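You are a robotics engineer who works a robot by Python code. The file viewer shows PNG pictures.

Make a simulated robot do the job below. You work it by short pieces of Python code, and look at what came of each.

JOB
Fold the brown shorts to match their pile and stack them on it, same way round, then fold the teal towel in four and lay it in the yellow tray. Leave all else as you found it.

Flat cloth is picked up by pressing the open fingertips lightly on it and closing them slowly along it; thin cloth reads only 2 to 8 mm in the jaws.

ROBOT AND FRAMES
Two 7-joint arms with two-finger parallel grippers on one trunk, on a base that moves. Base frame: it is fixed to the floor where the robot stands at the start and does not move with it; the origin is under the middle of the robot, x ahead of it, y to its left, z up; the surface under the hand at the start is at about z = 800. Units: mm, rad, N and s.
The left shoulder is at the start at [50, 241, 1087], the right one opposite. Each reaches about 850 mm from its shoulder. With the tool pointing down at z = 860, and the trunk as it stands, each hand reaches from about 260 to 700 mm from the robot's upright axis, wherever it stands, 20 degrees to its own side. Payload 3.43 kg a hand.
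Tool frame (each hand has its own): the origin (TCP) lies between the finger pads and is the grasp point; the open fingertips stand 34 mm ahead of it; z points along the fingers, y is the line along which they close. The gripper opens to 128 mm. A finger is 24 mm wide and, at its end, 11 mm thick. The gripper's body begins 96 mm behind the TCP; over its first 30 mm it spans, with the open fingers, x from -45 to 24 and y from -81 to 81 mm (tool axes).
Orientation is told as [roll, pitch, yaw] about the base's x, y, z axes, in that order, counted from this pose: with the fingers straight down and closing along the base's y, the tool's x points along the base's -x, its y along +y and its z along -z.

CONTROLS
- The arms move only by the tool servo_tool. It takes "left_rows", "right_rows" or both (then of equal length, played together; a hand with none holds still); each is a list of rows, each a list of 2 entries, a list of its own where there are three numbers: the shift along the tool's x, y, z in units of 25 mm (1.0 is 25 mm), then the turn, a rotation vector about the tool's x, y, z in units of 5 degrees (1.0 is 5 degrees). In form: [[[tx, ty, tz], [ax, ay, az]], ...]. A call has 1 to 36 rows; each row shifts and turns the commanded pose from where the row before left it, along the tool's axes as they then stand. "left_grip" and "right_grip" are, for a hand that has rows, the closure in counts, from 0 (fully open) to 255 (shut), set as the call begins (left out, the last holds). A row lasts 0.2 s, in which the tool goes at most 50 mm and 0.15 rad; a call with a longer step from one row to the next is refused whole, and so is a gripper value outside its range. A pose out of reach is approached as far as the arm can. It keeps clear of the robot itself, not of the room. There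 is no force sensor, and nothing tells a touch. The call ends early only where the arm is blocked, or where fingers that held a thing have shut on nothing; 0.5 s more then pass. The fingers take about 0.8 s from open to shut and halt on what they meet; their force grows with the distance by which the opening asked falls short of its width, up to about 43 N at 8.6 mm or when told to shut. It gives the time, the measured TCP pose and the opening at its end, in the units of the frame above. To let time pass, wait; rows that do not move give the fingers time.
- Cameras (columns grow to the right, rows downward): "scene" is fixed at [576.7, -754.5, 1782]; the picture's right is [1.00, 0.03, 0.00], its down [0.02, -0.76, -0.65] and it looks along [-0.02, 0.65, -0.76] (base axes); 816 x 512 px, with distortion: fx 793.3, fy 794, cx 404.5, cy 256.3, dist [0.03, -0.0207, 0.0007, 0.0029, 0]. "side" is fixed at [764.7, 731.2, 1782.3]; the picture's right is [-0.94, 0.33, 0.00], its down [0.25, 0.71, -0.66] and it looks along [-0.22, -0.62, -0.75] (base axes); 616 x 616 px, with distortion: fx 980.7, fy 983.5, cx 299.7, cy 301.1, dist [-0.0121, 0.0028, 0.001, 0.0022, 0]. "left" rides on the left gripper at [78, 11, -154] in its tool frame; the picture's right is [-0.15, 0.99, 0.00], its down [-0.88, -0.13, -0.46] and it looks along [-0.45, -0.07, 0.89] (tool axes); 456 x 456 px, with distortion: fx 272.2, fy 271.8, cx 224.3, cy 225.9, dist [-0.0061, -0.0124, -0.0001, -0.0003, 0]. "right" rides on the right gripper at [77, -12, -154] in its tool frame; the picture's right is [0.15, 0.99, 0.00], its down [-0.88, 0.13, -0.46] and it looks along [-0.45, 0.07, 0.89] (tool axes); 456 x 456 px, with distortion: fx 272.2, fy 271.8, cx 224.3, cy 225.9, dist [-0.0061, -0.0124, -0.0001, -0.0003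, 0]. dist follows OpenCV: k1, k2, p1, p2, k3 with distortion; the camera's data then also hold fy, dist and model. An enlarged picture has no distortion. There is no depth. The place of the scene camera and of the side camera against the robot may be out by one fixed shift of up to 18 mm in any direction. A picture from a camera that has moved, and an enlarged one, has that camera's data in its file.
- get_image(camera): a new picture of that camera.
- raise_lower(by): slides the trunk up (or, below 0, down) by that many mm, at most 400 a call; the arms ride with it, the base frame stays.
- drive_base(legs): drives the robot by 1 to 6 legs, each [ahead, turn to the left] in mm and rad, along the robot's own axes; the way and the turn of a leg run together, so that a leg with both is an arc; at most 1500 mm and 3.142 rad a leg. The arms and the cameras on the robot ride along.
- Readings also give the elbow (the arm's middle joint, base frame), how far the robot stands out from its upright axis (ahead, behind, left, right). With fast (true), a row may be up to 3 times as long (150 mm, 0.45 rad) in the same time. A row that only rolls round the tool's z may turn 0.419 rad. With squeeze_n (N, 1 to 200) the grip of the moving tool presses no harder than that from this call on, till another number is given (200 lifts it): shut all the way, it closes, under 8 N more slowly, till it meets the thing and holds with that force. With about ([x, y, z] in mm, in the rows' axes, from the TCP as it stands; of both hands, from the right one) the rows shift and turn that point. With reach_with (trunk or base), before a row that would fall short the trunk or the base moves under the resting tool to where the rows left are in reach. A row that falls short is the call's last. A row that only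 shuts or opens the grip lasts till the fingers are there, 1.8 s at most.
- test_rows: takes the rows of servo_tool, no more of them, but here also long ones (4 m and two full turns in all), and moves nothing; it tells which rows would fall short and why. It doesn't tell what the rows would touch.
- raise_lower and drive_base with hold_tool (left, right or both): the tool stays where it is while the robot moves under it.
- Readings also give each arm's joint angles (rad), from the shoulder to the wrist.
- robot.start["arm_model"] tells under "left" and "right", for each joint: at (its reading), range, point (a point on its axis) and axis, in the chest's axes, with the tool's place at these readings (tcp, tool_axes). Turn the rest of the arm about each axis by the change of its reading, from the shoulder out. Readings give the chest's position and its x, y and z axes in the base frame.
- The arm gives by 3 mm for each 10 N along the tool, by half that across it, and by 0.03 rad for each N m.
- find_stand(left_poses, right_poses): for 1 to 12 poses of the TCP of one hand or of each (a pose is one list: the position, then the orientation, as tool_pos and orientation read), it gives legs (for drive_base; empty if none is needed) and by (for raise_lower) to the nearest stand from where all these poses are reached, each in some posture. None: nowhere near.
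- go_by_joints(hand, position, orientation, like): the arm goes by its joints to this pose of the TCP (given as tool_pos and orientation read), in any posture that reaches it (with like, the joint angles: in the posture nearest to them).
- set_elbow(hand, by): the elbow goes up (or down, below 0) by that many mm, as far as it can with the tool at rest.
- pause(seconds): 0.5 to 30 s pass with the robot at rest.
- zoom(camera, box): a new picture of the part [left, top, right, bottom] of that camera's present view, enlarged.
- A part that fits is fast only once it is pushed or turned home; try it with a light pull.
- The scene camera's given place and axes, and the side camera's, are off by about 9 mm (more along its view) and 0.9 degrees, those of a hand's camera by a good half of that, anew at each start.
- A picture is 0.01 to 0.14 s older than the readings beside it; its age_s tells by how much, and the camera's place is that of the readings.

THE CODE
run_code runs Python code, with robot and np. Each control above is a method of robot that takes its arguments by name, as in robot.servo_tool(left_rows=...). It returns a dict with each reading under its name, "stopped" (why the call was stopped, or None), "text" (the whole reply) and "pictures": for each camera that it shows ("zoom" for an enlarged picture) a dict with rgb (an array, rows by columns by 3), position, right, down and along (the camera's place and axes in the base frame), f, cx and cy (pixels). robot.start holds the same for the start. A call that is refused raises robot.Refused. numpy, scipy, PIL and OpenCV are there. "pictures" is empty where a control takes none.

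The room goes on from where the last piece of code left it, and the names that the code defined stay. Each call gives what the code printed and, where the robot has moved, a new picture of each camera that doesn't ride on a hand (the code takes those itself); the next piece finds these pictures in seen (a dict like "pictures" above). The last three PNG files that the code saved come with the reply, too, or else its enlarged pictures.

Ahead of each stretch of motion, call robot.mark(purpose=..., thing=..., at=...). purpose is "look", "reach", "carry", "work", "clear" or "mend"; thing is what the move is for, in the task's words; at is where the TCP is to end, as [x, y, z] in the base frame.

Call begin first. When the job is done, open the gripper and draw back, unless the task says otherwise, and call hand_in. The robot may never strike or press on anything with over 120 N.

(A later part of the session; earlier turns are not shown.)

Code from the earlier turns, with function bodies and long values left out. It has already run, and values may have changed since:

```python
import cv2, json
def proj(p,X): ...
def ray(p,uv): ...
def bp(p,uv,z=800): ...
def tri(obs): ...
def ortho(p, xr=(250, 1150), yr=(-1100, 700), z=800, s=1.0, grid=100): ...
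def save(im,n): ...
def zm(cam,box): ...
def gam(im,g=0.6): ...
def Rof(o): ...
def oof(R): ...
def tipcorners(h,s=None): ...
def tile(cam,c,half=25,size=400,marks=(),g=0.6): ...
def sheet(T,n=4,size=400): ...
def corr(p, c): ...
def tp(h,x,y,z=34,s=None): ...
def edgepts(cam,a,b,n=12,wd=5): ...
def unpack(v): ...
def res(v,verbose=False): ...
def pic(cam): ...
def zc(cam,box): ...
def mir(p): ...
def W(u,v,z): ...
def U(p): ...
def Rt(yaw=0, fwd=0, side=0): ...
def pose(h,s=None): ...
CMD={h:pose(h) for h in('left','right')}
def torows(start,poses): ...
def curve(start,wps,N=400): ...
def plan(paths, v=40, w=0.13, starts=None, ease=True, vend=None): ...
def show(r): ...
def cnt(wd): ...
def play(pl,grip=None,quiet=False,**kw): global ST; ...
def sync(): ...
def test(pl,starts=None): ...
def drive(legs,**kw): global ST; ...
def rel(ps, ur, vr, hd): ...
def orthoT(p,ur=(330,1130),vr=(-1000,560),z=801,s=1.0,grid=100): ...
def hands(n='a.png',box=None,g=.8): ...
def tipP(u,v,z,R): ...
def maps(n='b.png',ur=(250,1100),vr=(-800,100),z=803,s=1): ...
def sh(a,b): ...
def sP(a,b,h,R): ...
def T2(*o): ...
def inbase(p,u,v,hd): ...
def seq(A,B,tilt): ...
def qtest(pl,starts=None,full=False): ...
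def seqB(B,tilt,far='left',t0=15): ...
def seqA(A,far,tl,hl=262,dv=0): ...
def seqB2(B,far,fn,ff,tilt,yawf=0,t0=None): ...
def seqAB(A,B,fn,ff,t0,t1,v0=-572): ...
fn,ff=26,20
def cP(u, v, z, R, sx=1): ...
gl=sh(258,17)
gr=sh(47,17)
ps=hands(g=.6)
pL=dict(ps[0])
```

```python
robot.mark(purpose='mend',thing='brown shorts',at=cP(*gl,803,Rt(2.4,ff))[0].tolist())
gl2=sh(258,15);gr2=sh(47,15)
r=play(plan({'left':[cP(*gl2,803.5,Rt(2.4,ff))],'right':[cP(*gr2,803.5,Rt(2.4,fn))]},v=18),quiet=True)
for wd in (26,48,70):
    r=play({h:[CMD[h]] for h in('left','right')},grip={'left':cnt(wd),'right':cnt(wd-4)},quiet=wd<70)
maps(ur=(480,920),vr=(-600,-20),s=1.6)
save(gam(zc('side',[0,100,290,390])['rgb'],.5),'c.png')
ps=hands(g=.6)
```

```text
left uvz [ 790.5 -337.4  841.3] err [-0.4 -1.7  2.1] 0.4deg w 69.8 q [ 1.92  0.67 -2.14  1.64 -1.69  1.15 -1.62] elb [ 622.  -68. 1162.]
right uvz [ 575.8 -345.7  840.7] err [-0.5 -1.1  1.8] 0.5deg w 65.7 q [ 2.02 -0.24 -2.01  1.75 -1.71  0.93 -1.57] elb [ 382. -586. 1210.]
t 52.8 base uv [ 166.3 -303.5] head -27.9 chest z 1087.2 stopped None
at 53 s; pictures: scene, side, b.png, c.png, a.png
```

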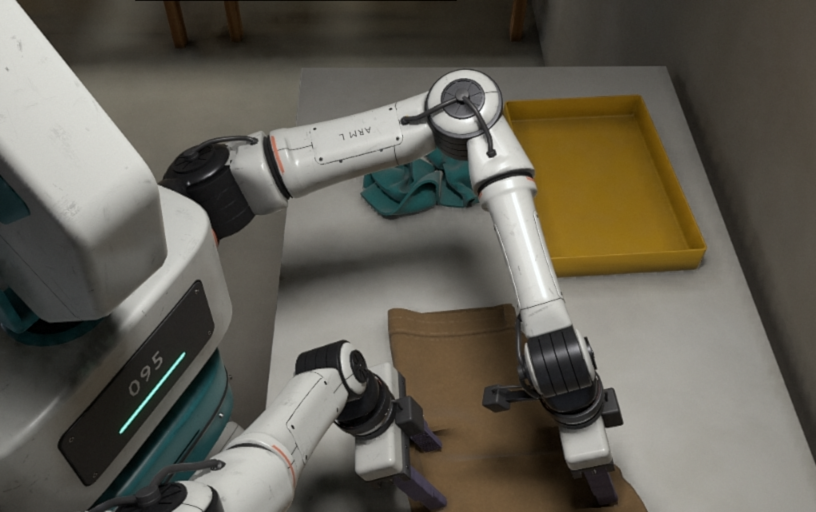

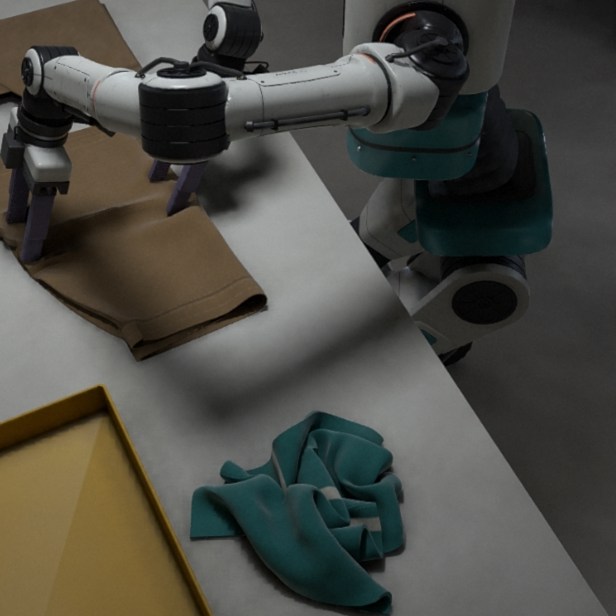

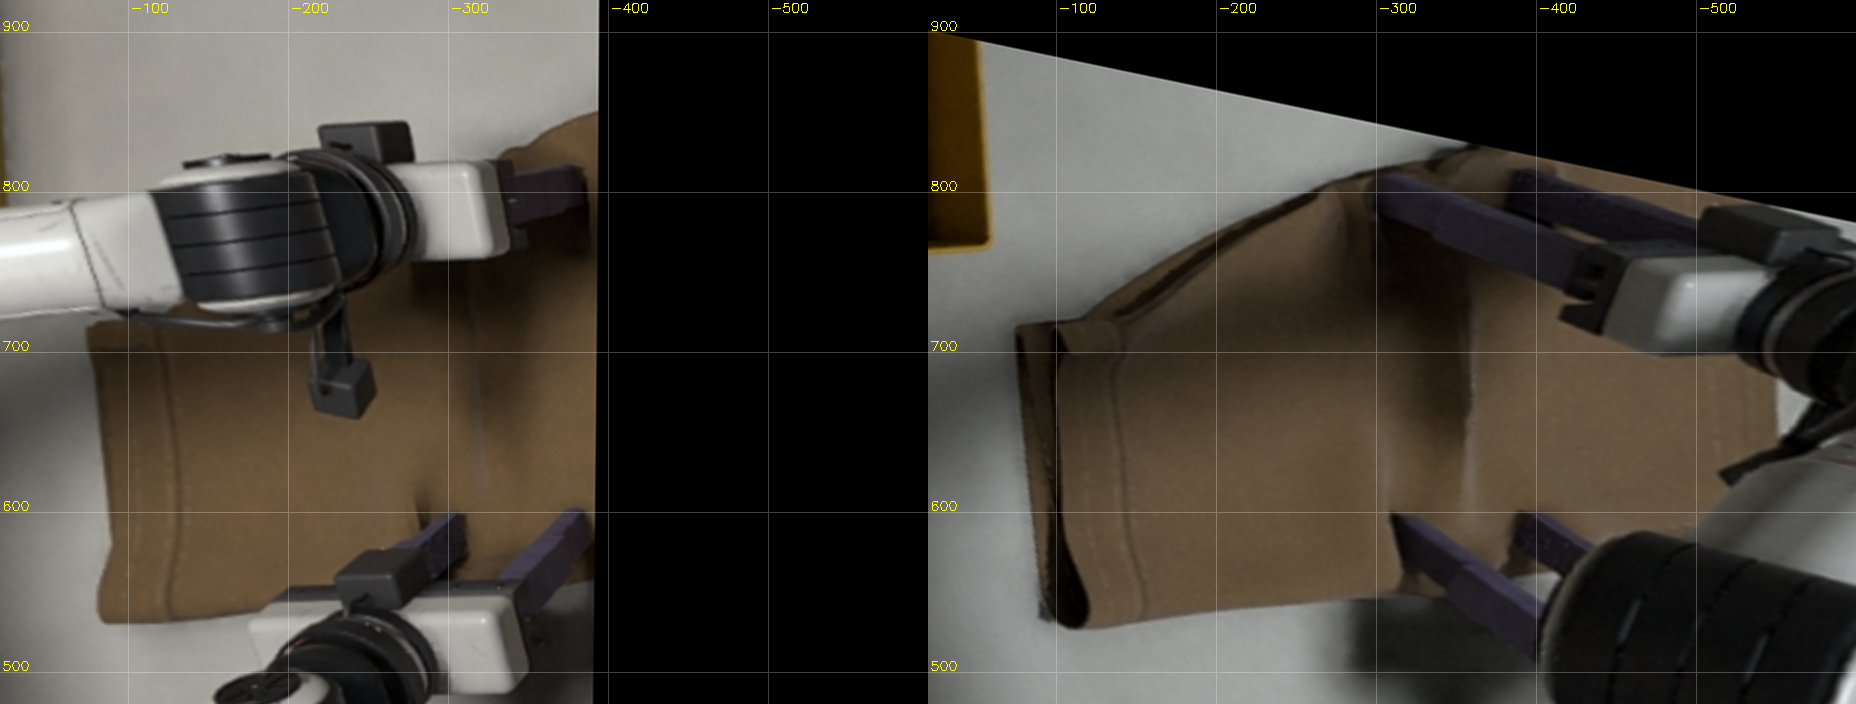

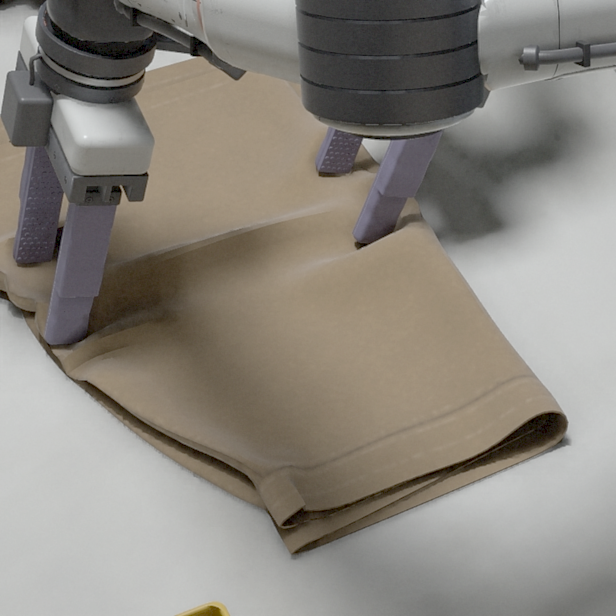

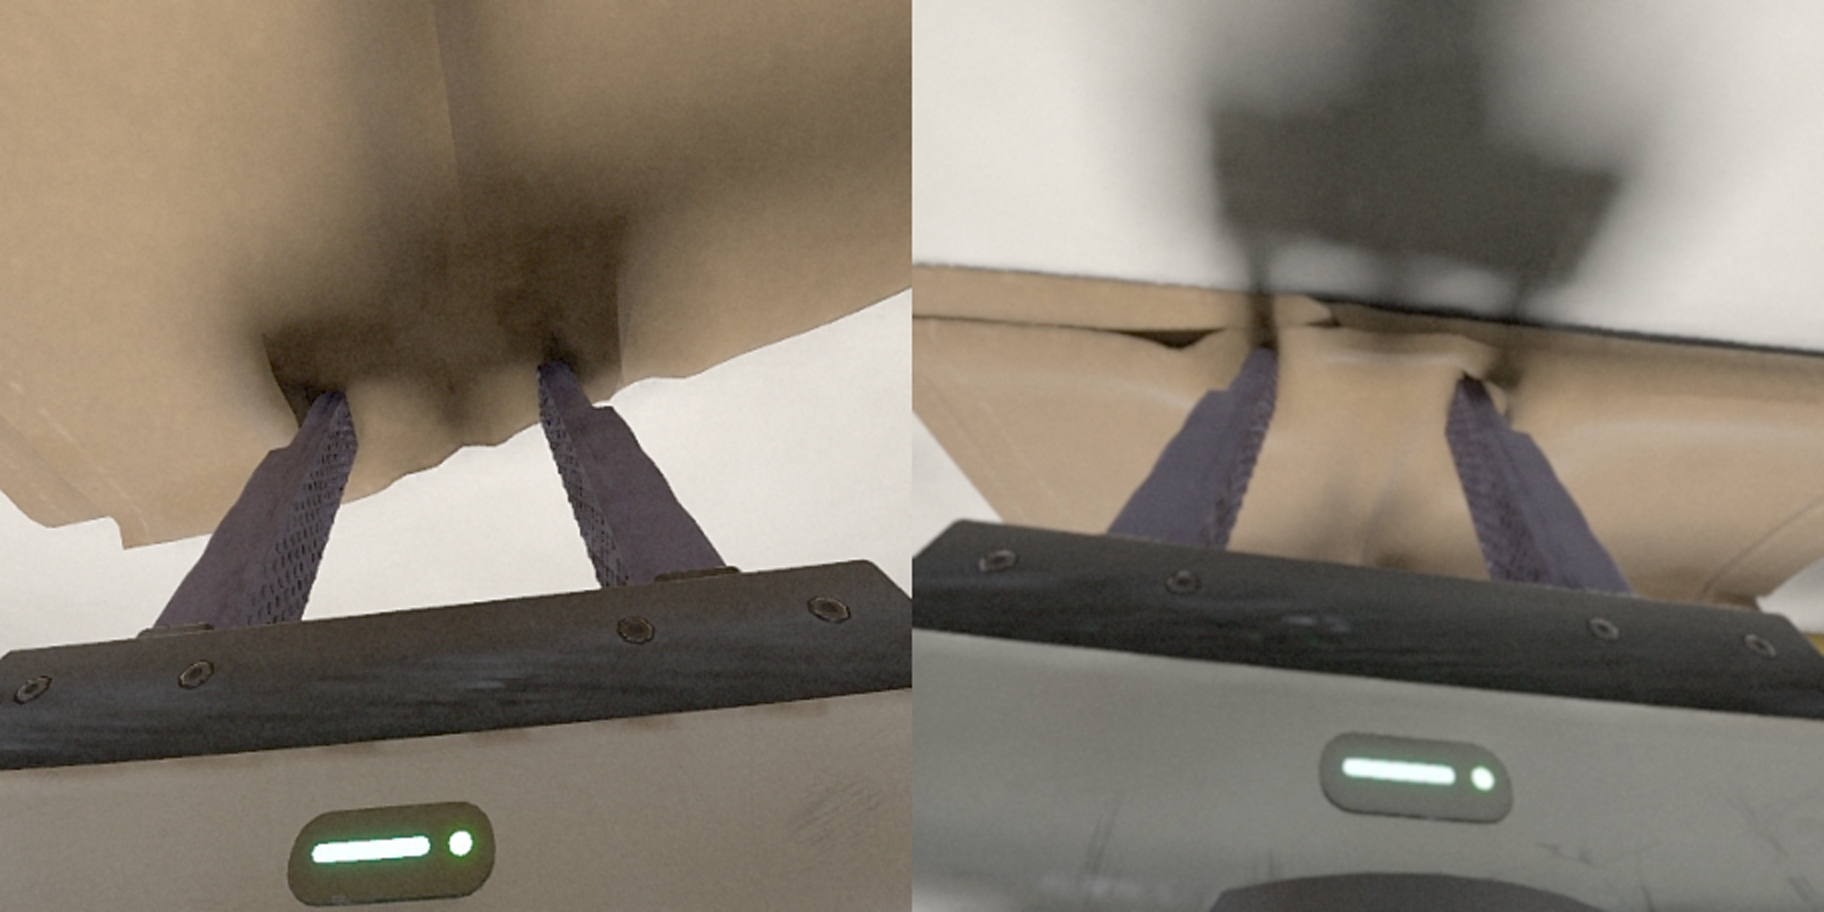

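```python
print('A hem',U(bp(ps[0],[(125/2,549/2)],815)),U(bp(ps[0],[(115/2,516/2),(60/2,462/2)],808)),'B',U(bp(ps[0],[(50/2,527/2)],803)))
Rl=Rt(2.4,ff);Rr=Rt(2.4,fn)
robot.mark(purpose='mend',thing='brown shorts',at=cP(650,-150,804,Rl)[0].tolist())
pl=plan({'left':[cP(788,-333,845,Rl),cP(660,-182,842,Rl),cP(655,-175,804,Rl)],'right':[cP(584,-347,845,Rr),cP(712,-450,842,Rr),cP(720,-455,804,Rr)]},v=30)
t=qtest(pl);print(t)
if t=='OK':
    r=play(pl)
    maps(ur=(480,920),vr=(-600,-20),s=1.6);ps=hands(g=.6)
```

```text
A hem [[ 869.08  -496.288  815.   ]] [[ 852.347 -494.474  808.   ]
 [ 814.349 -496.42   808.   ]] B [[ 862.912 -535.749  803.   ]]
OK
left uvz [ 653.2 -175.   841.8] err [-0.5 -0.4  2.1] 0.5deg w 70.1 q [ 2.04  1.38 -2.17  2.41 -1.98  1.4  -1.55] elb [ 529.  118. 1110.]
right uvz [ 714.9 -455.3  841. ] err [-0.1 -0.7  1.6] 0.3deg w 66.0 q [ 1.82 -0.12 -2.03  1.24 -1.54  0.9  -2.25] elb [ 390. -632. 1152.]
t 55.3 base uv [ 166.3 -303.5] head -27.9 chest z 1086.6 stopped None
at 55 s; pictures: scene, side, b.png, a.png
```

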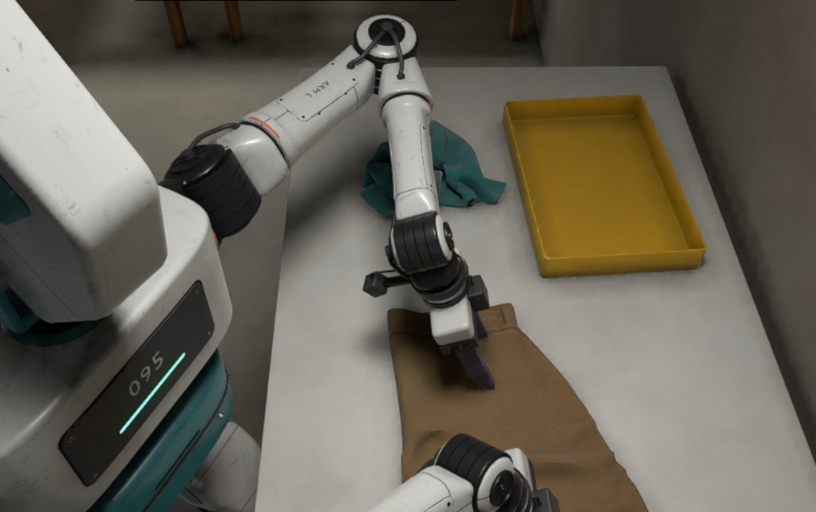

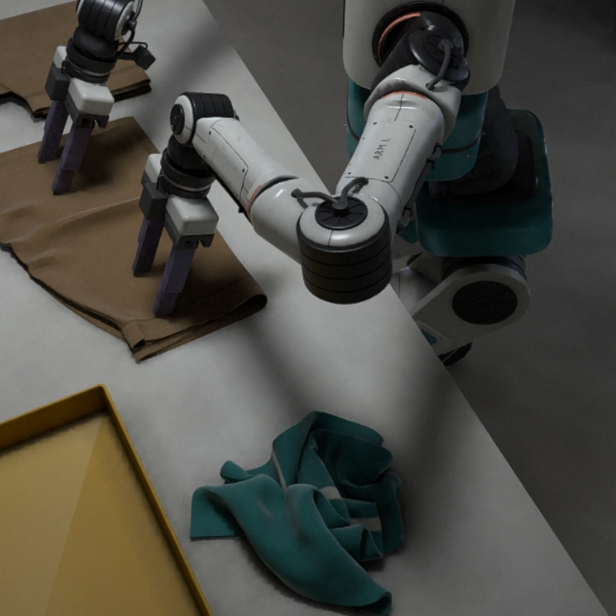

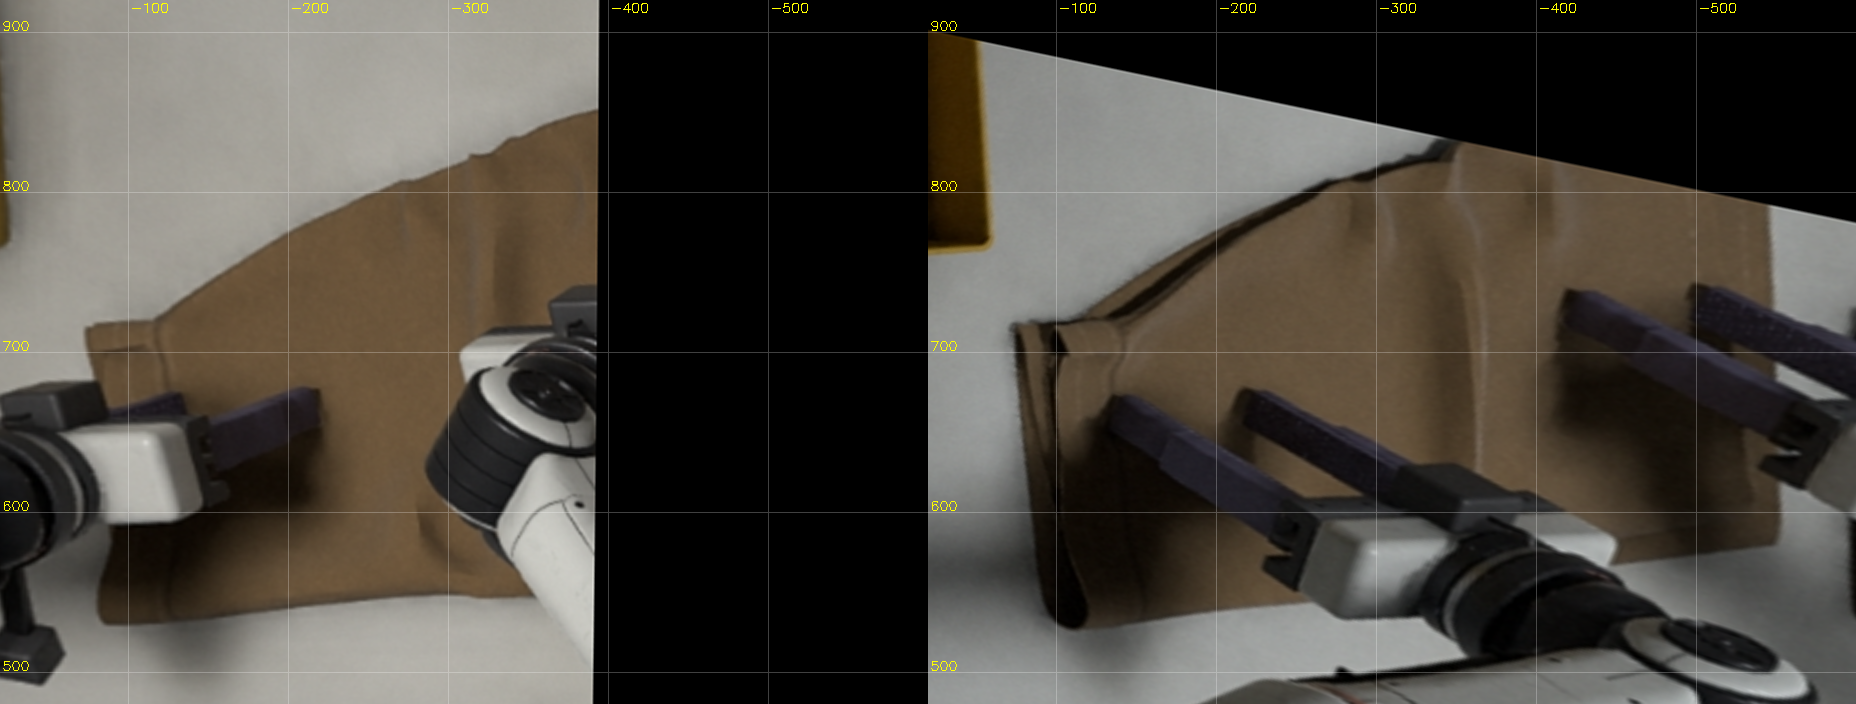

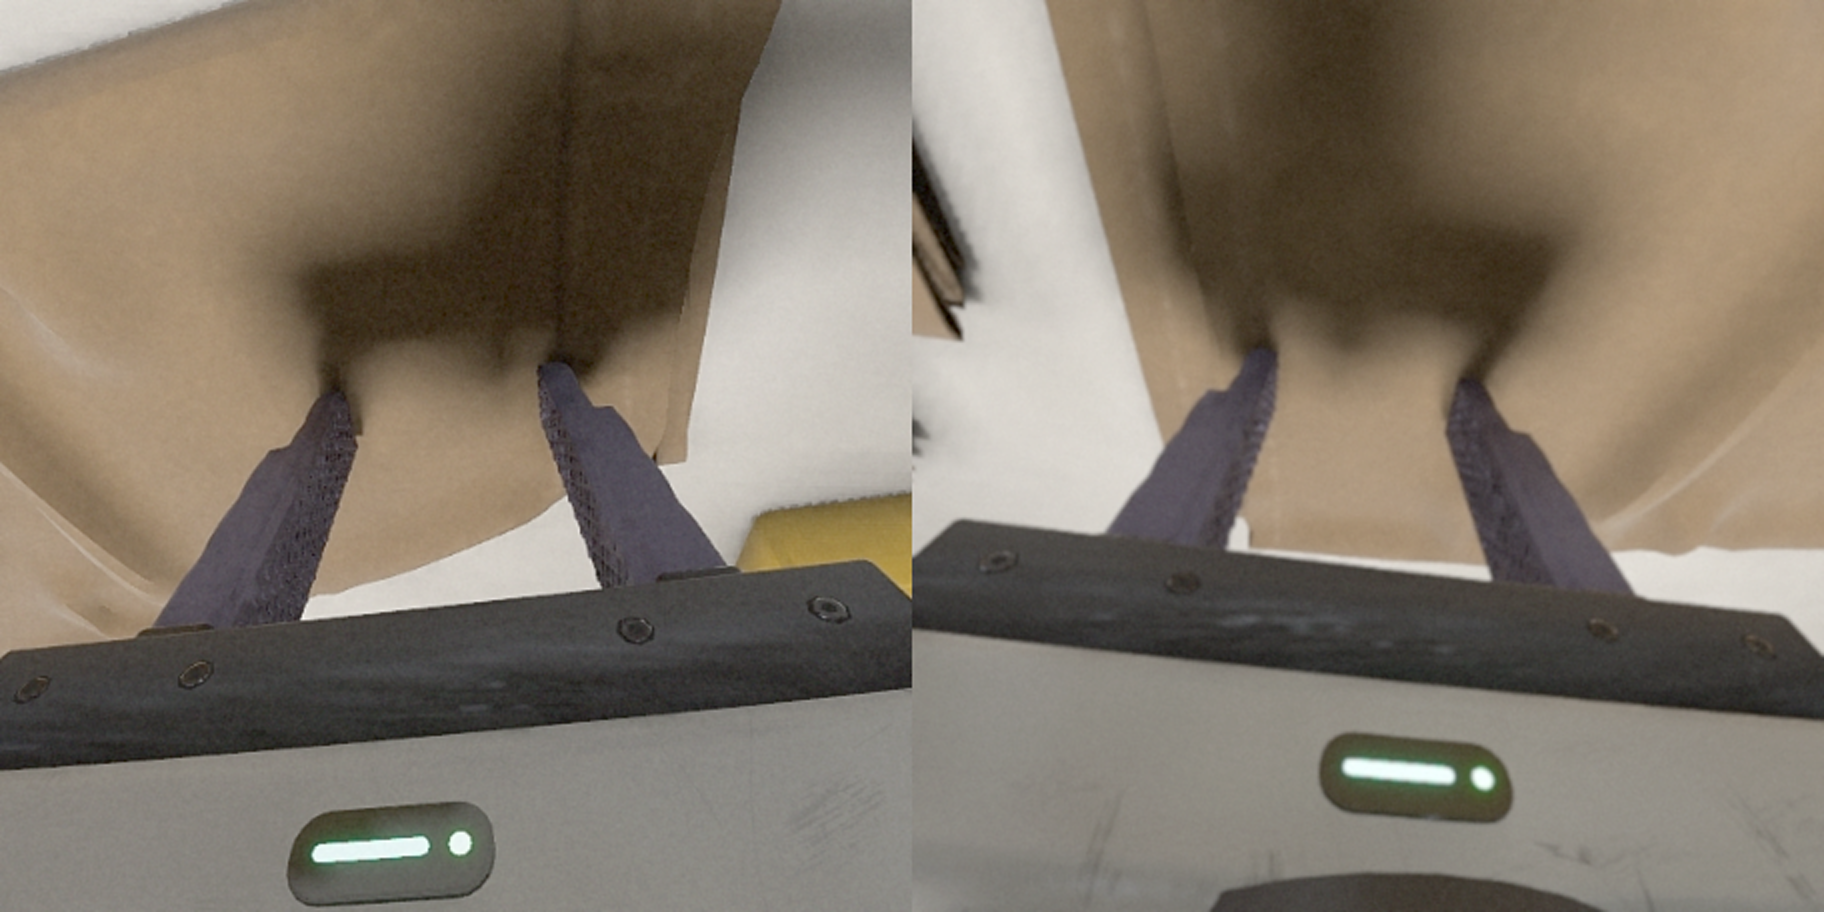

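```python
r=play(plan({'left':[cP(654,-151,804,Rl)],'right':[cP(720,-489,804,Rr)]},v=9))
maps(ur=(480,920),vr=(-600,-20),s=1.6);ps=hands(g=.6)
save(gam(zc('side',[0,100,290,390])['rgb'],.5),'c.png')
```

```text
left uvz [ 652.4 -152.4  842. ] err [-0.3 -1.8  2.3] 0.3deg w 69.8 q [ 2.04  1.49 -2.16  2.43 -1.99  1.42 -1.64] elb [ 504.  139. 1096.]
right uvz [ 714.5 -488.1  840.9] err [-0.5  0.4  1.5] 0.4deg w 66.0 q [ 1.83 -0.05 -2.06  1.27 -1.52  0.86 -2.3 ] elb [ 381. -653. 1156.]
t 57.1 base uv [ 166.3 -303.5] head -27.9 chest z 1087.4 stopped None
at 57 s; pictures: scene, side, b.png, a.png, c.png
```

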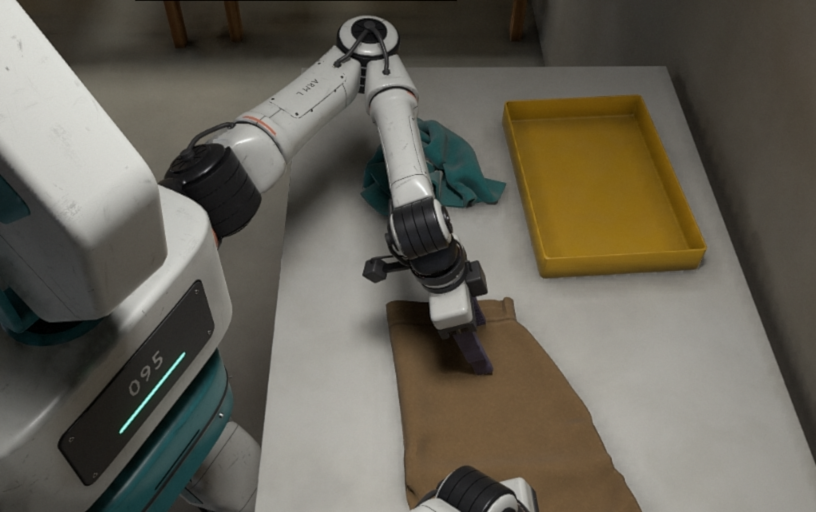

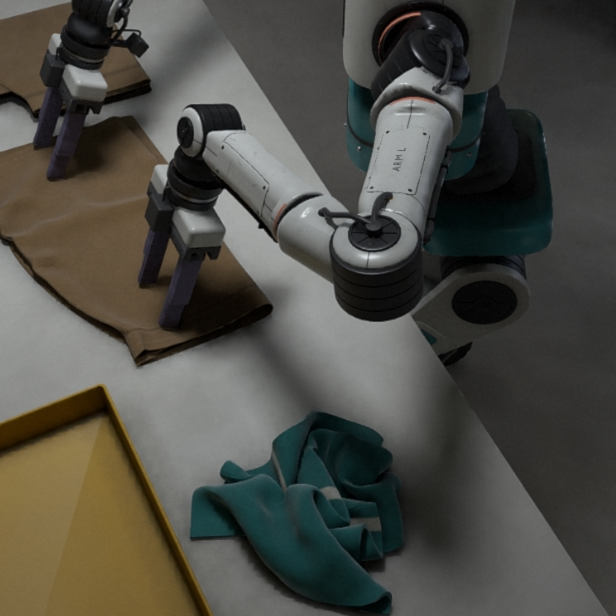

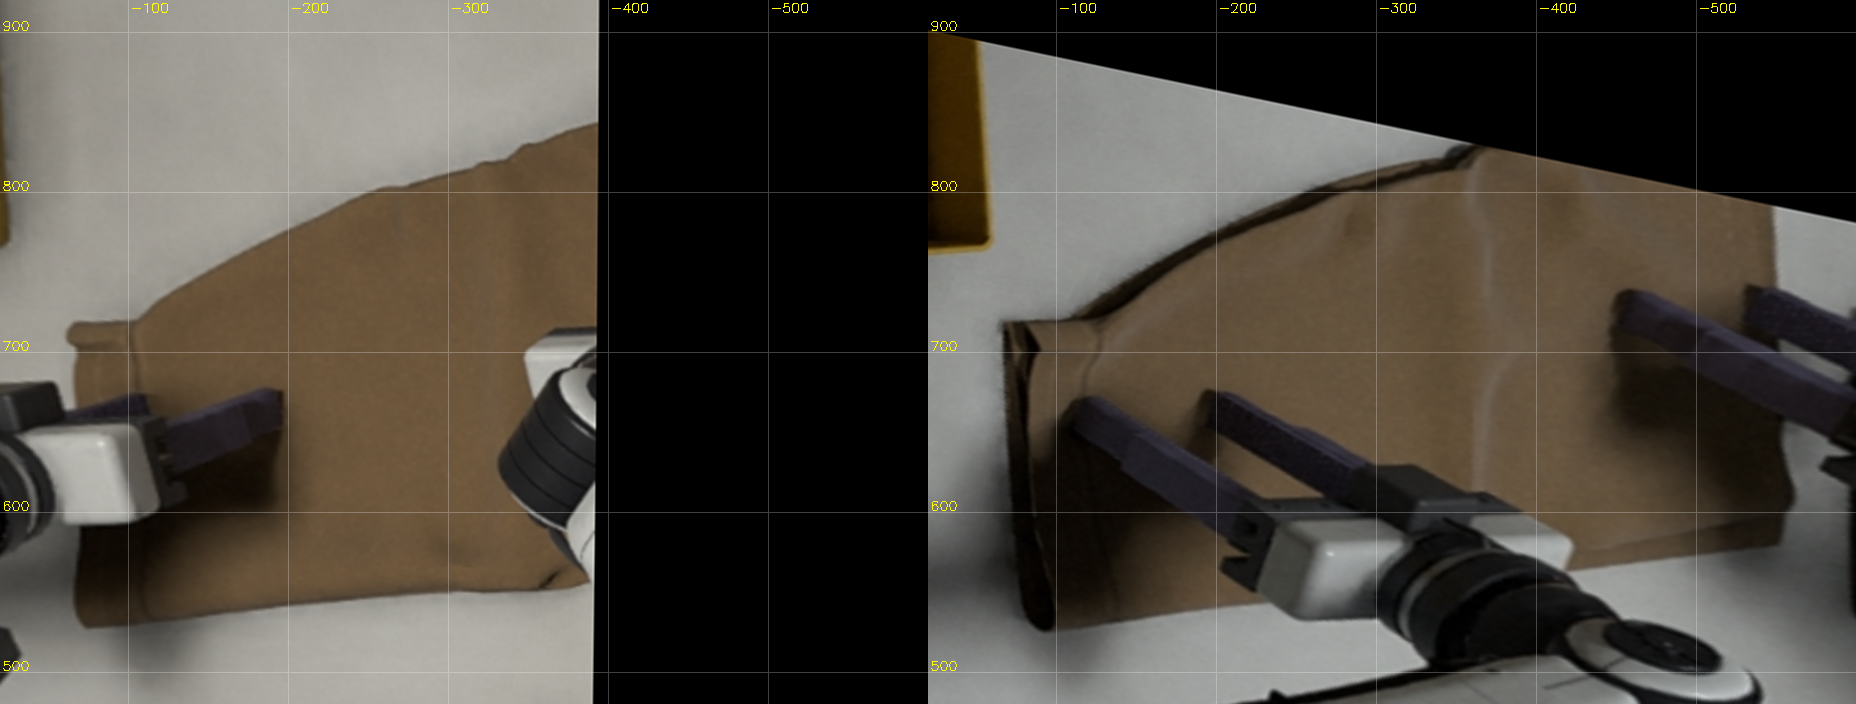

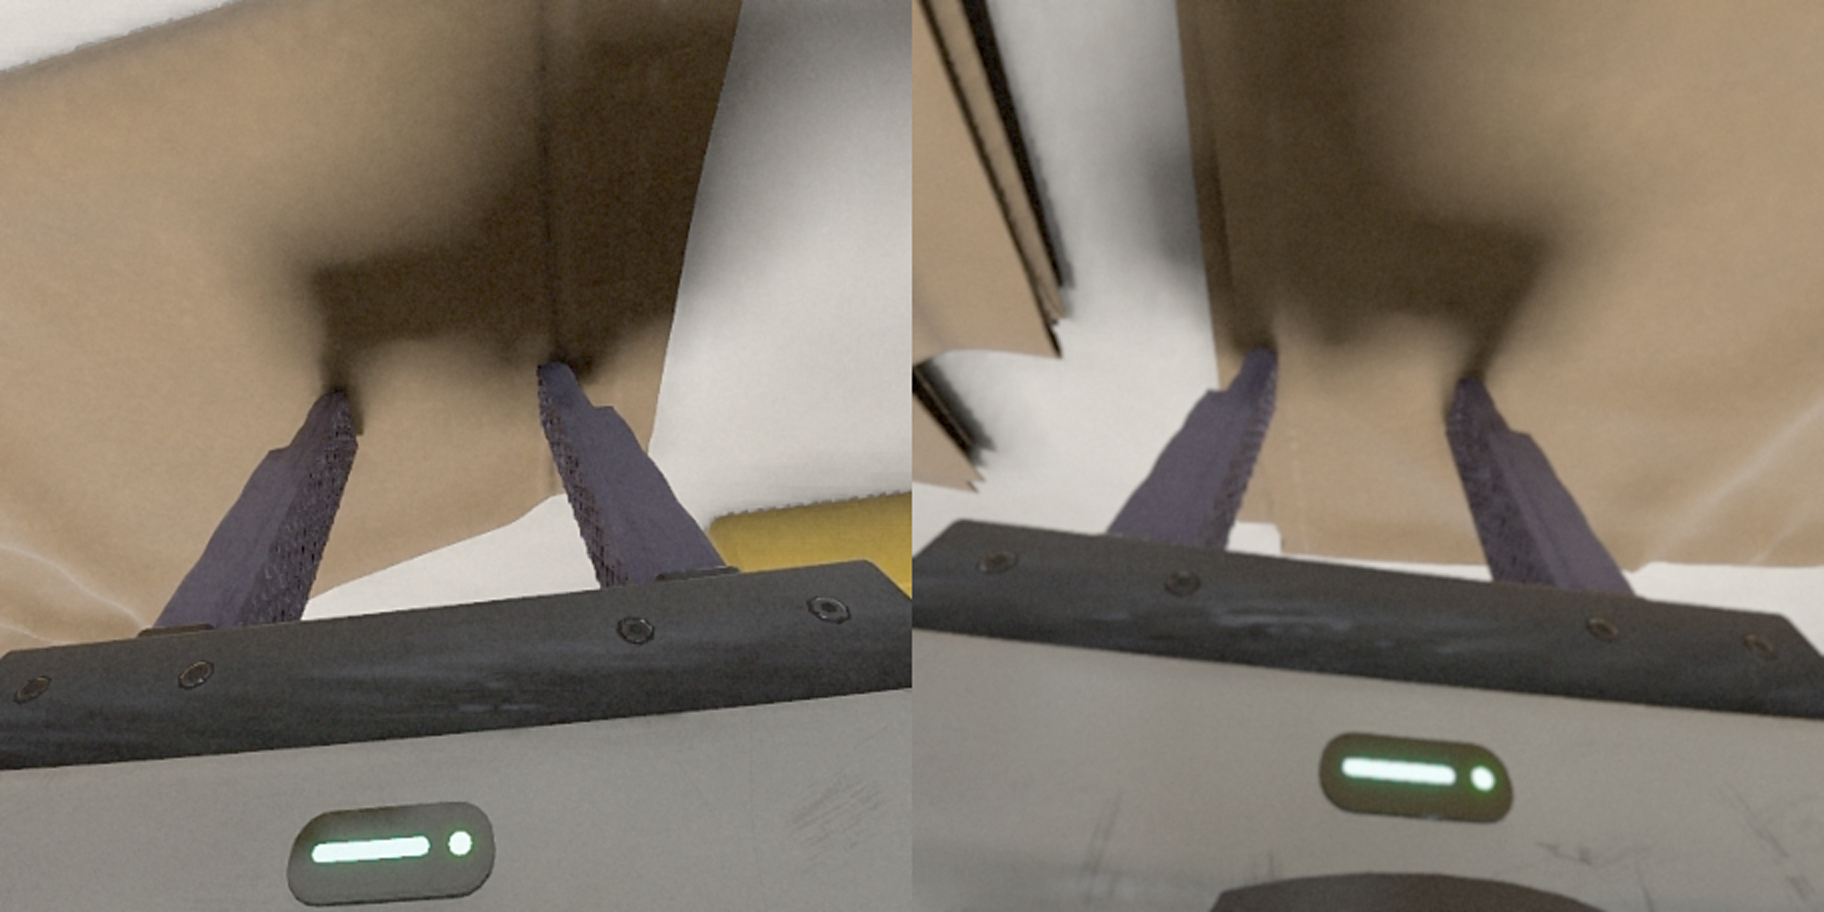

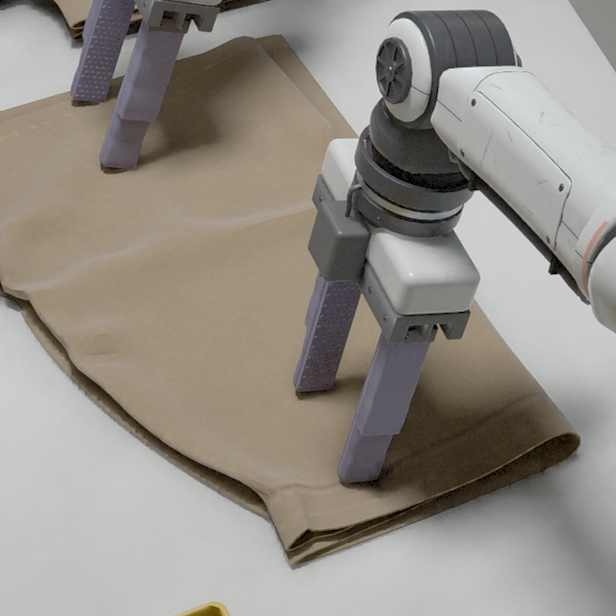

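```python
def seq2(A,B,sg,fn,ff,t0,t1,full=True,v0=-572):
    cur=(166.3,-303.5,-27.9)
    P_={'left':[rel(cP(660,-156,848,Rt(6,18)),*cur)],'right':[rel(cP(716,-485,848,Rt(-2,24)),*cur)]}
    def add(pl,pr): P_['left'].append(pl);P_['right'].append(pr)
    yl,yr=93,-87
    add(rel(tipP(808,-319,845,Rt(yl,-6,sg)),*A),rel(tipP(562,-334,845,Rt(yr,6,sg)),*A))
    add(rel(tipP(808,-319,801,Rt(yl,-6,sg)),*A),rel(tipP(562,-334,801,Rt(yr,6,sg)),*A))
    if full:
        add(rel(tipP(788,-285,950,Rt(yl,ff*.6,20)),*A),rel(tipP(582,-298,950,Rt(yr,fn*.7,20)),*A))
        for v,z,t in[(v0,1085,t0),(-710,950,(t0+t1)/2),(-855,843,t1),(-858,890,t1)]:
            add(rel(tipP(777,v,z,Rt(90,ff,t)),*B),rel(tipP(571,v,z,Rt(-90,fn,t)),*B))
    return plan(P_)
A=(166.3,-303.5,-27.9)
for sg in(0,10,20): print(sg,qtest(seq2(A,None,sg,0,0,0,0,False)))
for fn,ff,t0,t1 in((20,8,30,0),(25,15,30,0),(25,10,15,0),(25,10,40,10)):
    for hd in(-20,-28,-36):
        print(fn,ff,t0,t1,hd,[(vr,qtest(seq2(A,(166,vr,hd),0,fn,ff,t0,t1))) for vr in(-600,-650,-700,-750)])
```

```text
0 OK
10 OK
20 OK
20 8 30 0 -20 [(-600, "l 30-35/35 hits the robot's body 21.0"), (-650, "l 34-35/35 hits the robot's body 5.0"), (-700, 'OK'), (-750, "r 24-24/35 hits the robot's body 6.0")]
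20 8 30 0 -28 [(-600, 'l 34-34/34 the arm is stretched 12.0'), (-650, 'OK'), (-700, 'OK'), (-750, "r 23-25/36 hits the robot's body 17.0")]
20 8 30 0 -36 [(-600, 'OK'), (-650, 'OK'), (-700, "r 23-26/36 hits the robot's body 24.0"), (-750, "r 22-29/36 hits the robot's body 3.0")]
25 15 30 0 -20 [(-600, "l 32-35/35 hits the robot's body 30.0"), (-650, 'OK'), (-700, 'OK'), (-750, "r 24-24/35 hits the robot's body 7.0")]
25 15 30 0 -28 [(-600, 'OK'), (-650, 'OK'), (-700, 'OK'), (-750, "r 23-25/36 hits the robot's body 9.0")]
25 15 30 0 -36 [(-600, 'OK'), (-650, 'OK'), (-700, "r 23-26/36 hits the robot's body 12.0"), (-750, "r 23-29/36 hits the robot's body 31.0")]
25 10 15 0 -20 [(-600, "l 32-35/35 hits the robot's body 35.0"), (-650, 'OK'), (-700, "r 23-23/35 hits the robot's body 10.0"), (-750, "r 23-24/36 hits the robot's body 28.0")]
25 10 15 0 -28 [(-600, 'OK'), (-650, 'OK'), (-700, "r 23-24/36 hits the robot's body 17.0"), (-750, "r 22-28/36 hits the robot's body 28.0")]
25 10 15 0 -36 [(-600, 'OK'), (-650, "r 23-24/36 hits the robot's body 9.0"), (-700, "r 22-28/36 hits the robot's body 21.0"), (-750, "r 22-30/36 hits the robot's body 31.0")]
25 10 40 10 -20 [(-600, "l 27-35/35 hits the robot's body 15.0"), (-650, "l 31-35/35 hits the robot's body 22.0"), (-700, 'OK'), (-750, 'OK')]
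25 10 40 10 -28 [(-600, 'l 31-35/35 the arm is stretched 24.0'), (-650, 'OK'), (-700, 'OK'), (-750, "r 24-24/36 hits the robot's body 10.0")]
25 10 40 10 -36 [(-600, 'OK'), (-650, 'OK'), (-700, 'OK'), (-750, "r 23-28/36 hits the robot's body 5.0")]
at 57 s; pictures: scene, side
```

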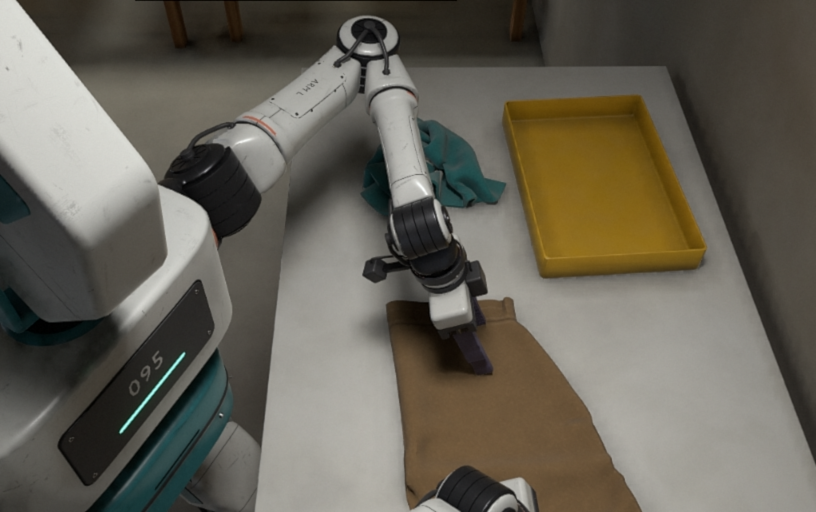

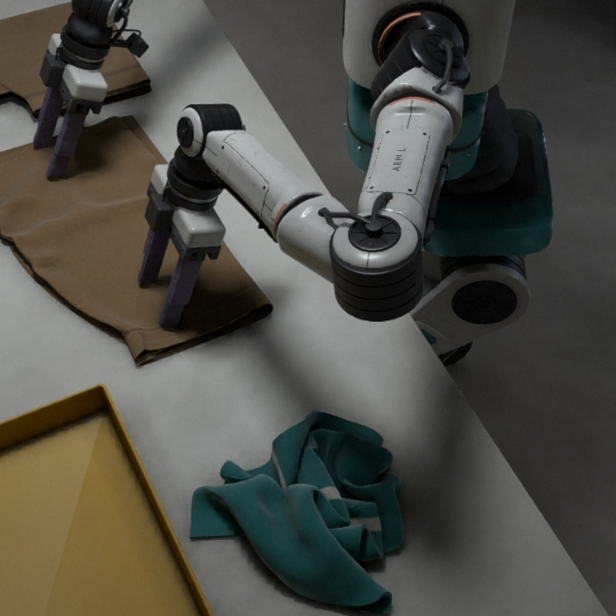

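```python
robot.mark(purpose='reach',thing='brown shorts',at=tipP(808,-319,801,Rt(93,-6))[0].tolist())
pl=plan({'left':[cP(660,-158,848,Rt(8,18)),tipP(808,-319,838,Rt(93,-6))],'right':[cP(714,-483,848,Rt(-4,24)),tipP(562,-334,838,Rt(-87,6))]},v=36)
t=qtest(pl);print(t)
if t=='OK':
    r=play(pl,grip=None);ps=hands(g=.6)
    save(np.hstack([orthoT(ps[0],ur=(740,900),vr=(-400,-240),s=4,grid=20,z=807),orthoT(ps[1],ur=(480,640),vr=(-410,-250),s=4,grid=20,z=808)]),'b.png')
```

```text
OK
left uvz [ 811.7 -318.7  872.1] err [0.1 0.3 0.3] 0.2deg w 70.1 q [ 1.78  0.58 -1.94  1.02 -1.21  1.52 -0.64] elb [ 630. -101. 1137.]
right uvz [ 558.5 -334.3  872.7] err [ 0.  -0.3  0.9] 0.2deg w 66.0 q [ 2.02 -0.28 -1.92  1.46 -1.16  1.14 -0.51] elb [ 384. -575. 1209.]
t 61.3 base uv [ 166.3 -303.5] head -27.9 chest z 1087.0 stopped None
at 61 s; pictures: scene, side, a.png, b.png
```

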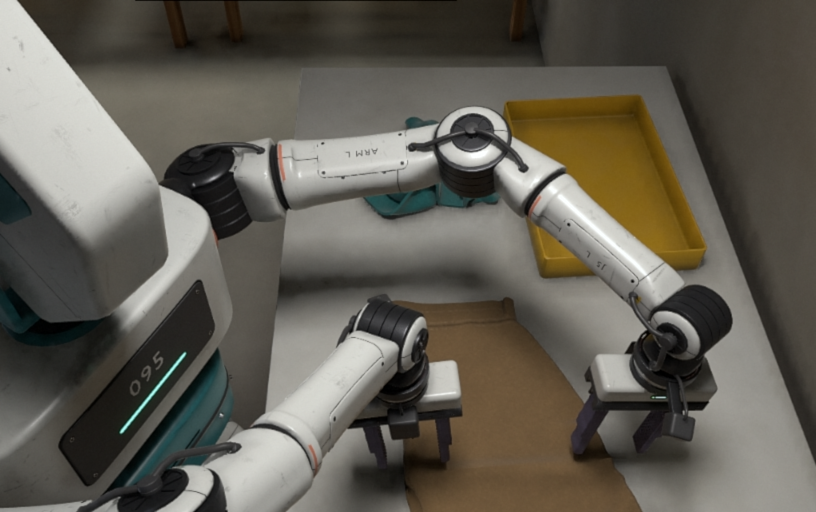

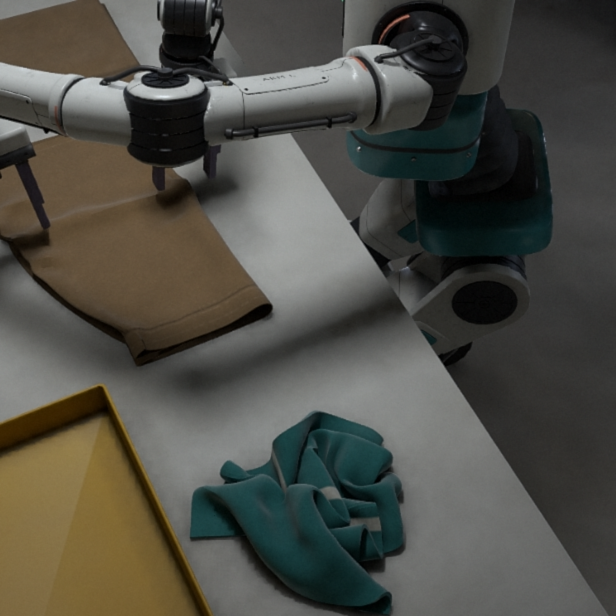

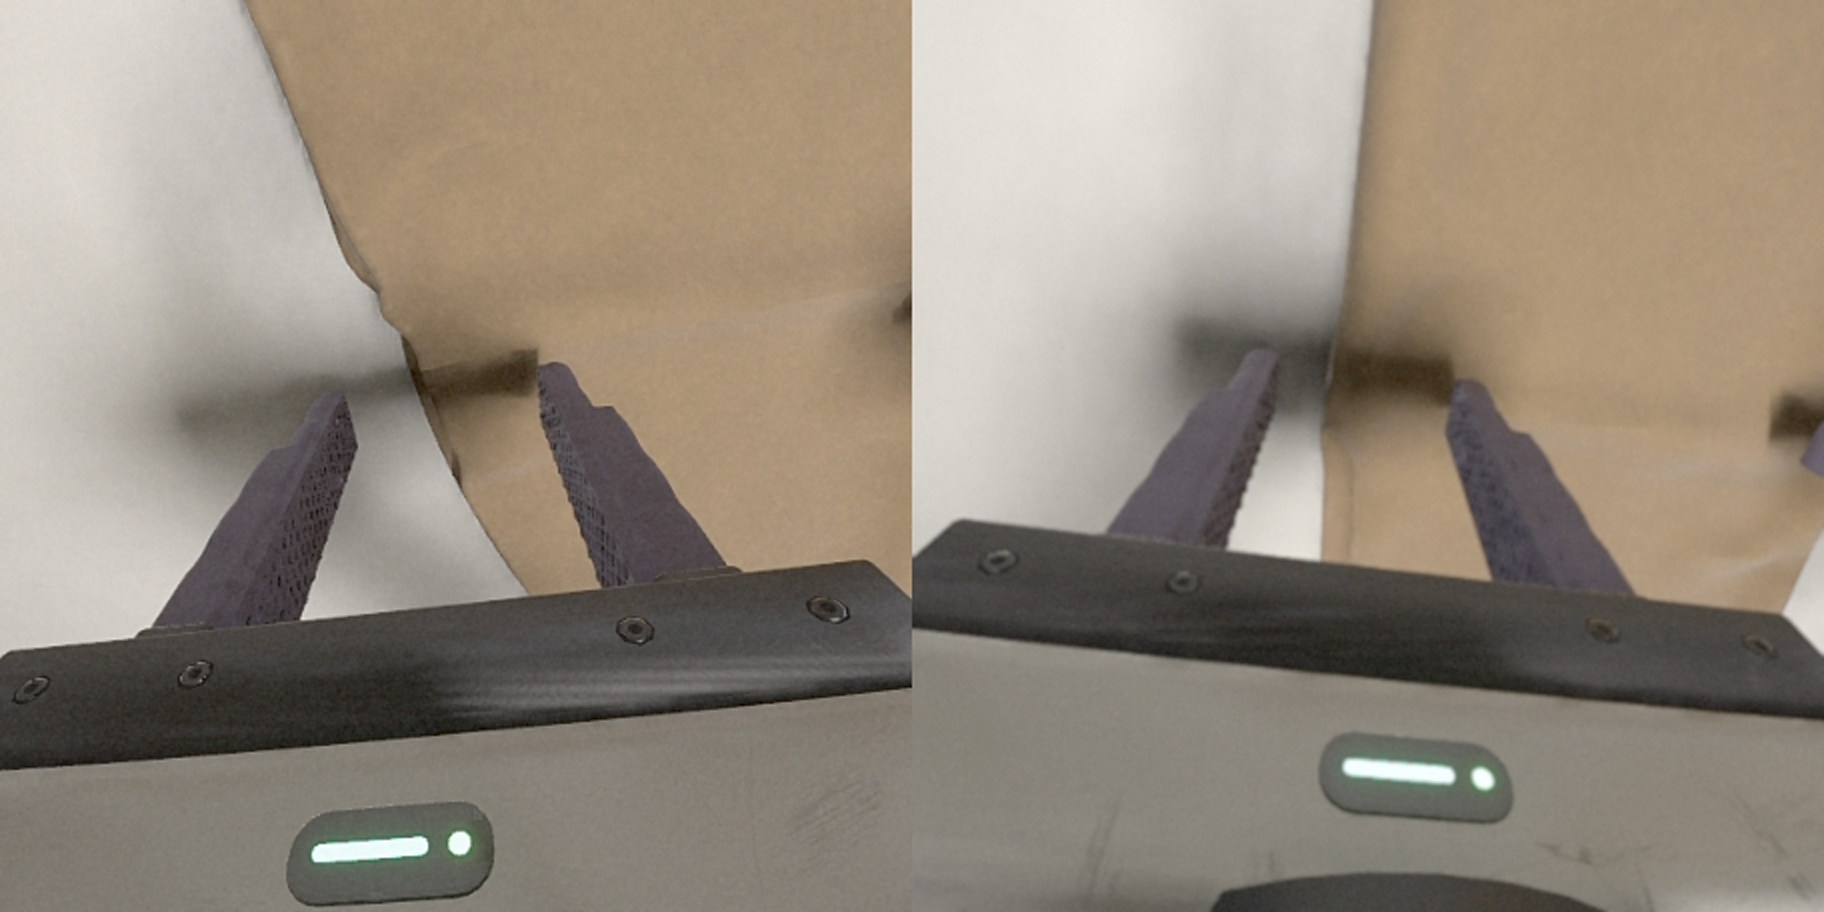

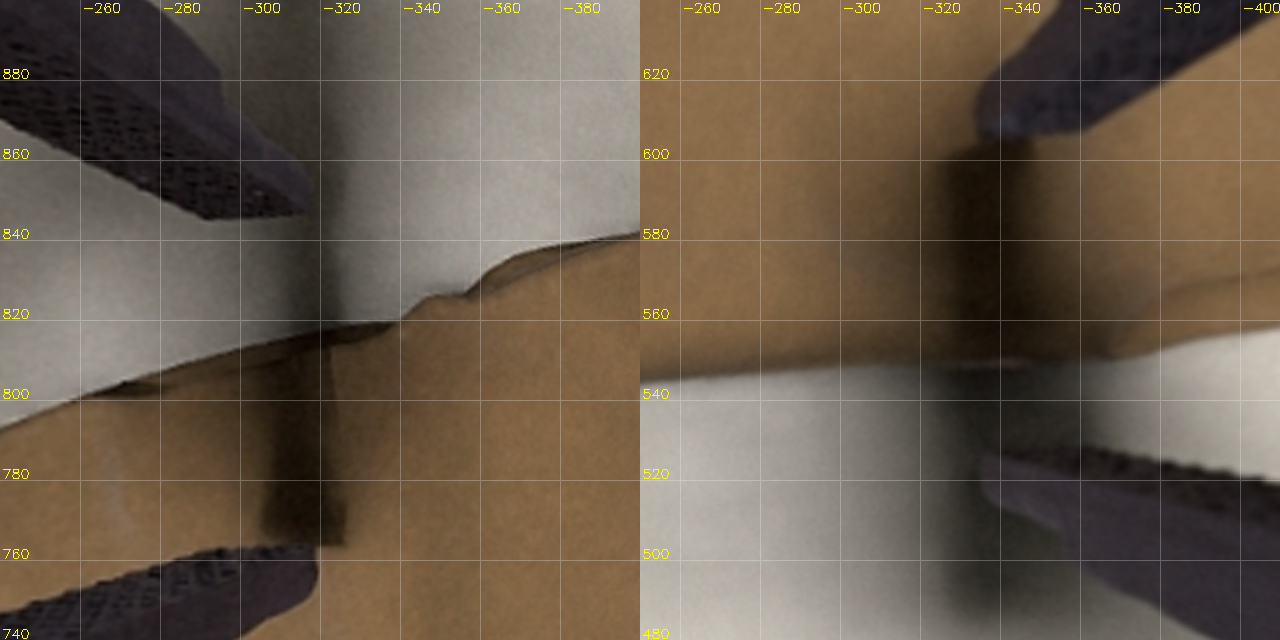

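```python
RL,RR=Rt(93,-6),Rt(-87,6)
r=play(plan({'left':[tipP(803,-319,801.5,RL)],'right':[tipP(562,-334,801.5,RR)]},v=12),grip={'left':cnt(48),'right':cnt(47)})
save(gam(np.hstack([zc('side',[0,170,120,290])['rgb'],cv2.resize(zc('scene',[540,420,690,512])['rgb'],(980,616))]),.5),'c.png')
for d,wd in((7,34),(14,20)):
    r=play({'left':[tipP(803-d,-319,802,RL)],'right':[tipP(562+d,-334,802,RR)]},grip={'left':cnt(wd),'right':cnt(wd)},quiet=True)
ps=hands('b.png',box=[140,120,310,290],g=.55)
r=play({'left':[tipP(782.5,-319,802.5,RL)]*3,'right':[tipP(582,-334,802.5,RR)]*3},grip={'left':255,'right':255})
ps=hands(box=[140,120,310,290],g=.55)
```

```text
left uvz [ 807.5 -318.6  838.1] err [0.9 0.4 2.8] 0.2deg w 48.0 q [ 1.73  0.59 -1.95  1.05 -1.23  1.45 -0.63] elb [ 633.  -99. 1122.]
right uvz [ 558.5 -334.5  837.7] err [ 0.1 -0.5  2.4] 0.2deg w 46.8 q [ 1.92 -0.28 -1.93  1.46 -1.26  1.13 -0.47] elb [ 394. -578. 1180.]
t 62.5 base uv [ 166.3 -303.5] head -27.9 chest z 1087.4 stopped None
left uvz [ 785.7 -318.2  839.5] err [-0.3  0.8  3.2] 0.4deg w 4.0 q [ 1.77  0.63 -1.99  1.18 -1.22  1.43 -0.56] elb [ 630.  -87. 1131.]
right uvz [ 577.9 -334.5  839.1] err [-0.6 -0.5  2.8] 0.1deg w 9.3 q [ 1.85 -0.3  -1.89  1.36 -1.3   1.2  -0.52] elb [ 400. -577. 1161.]
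t 65.4 base uv [ 166.3 -303.5] head -27.9 chest z 1087.3 stopped None
at 65 s; pictures: scene, side, c.png, b.png, a.png
```

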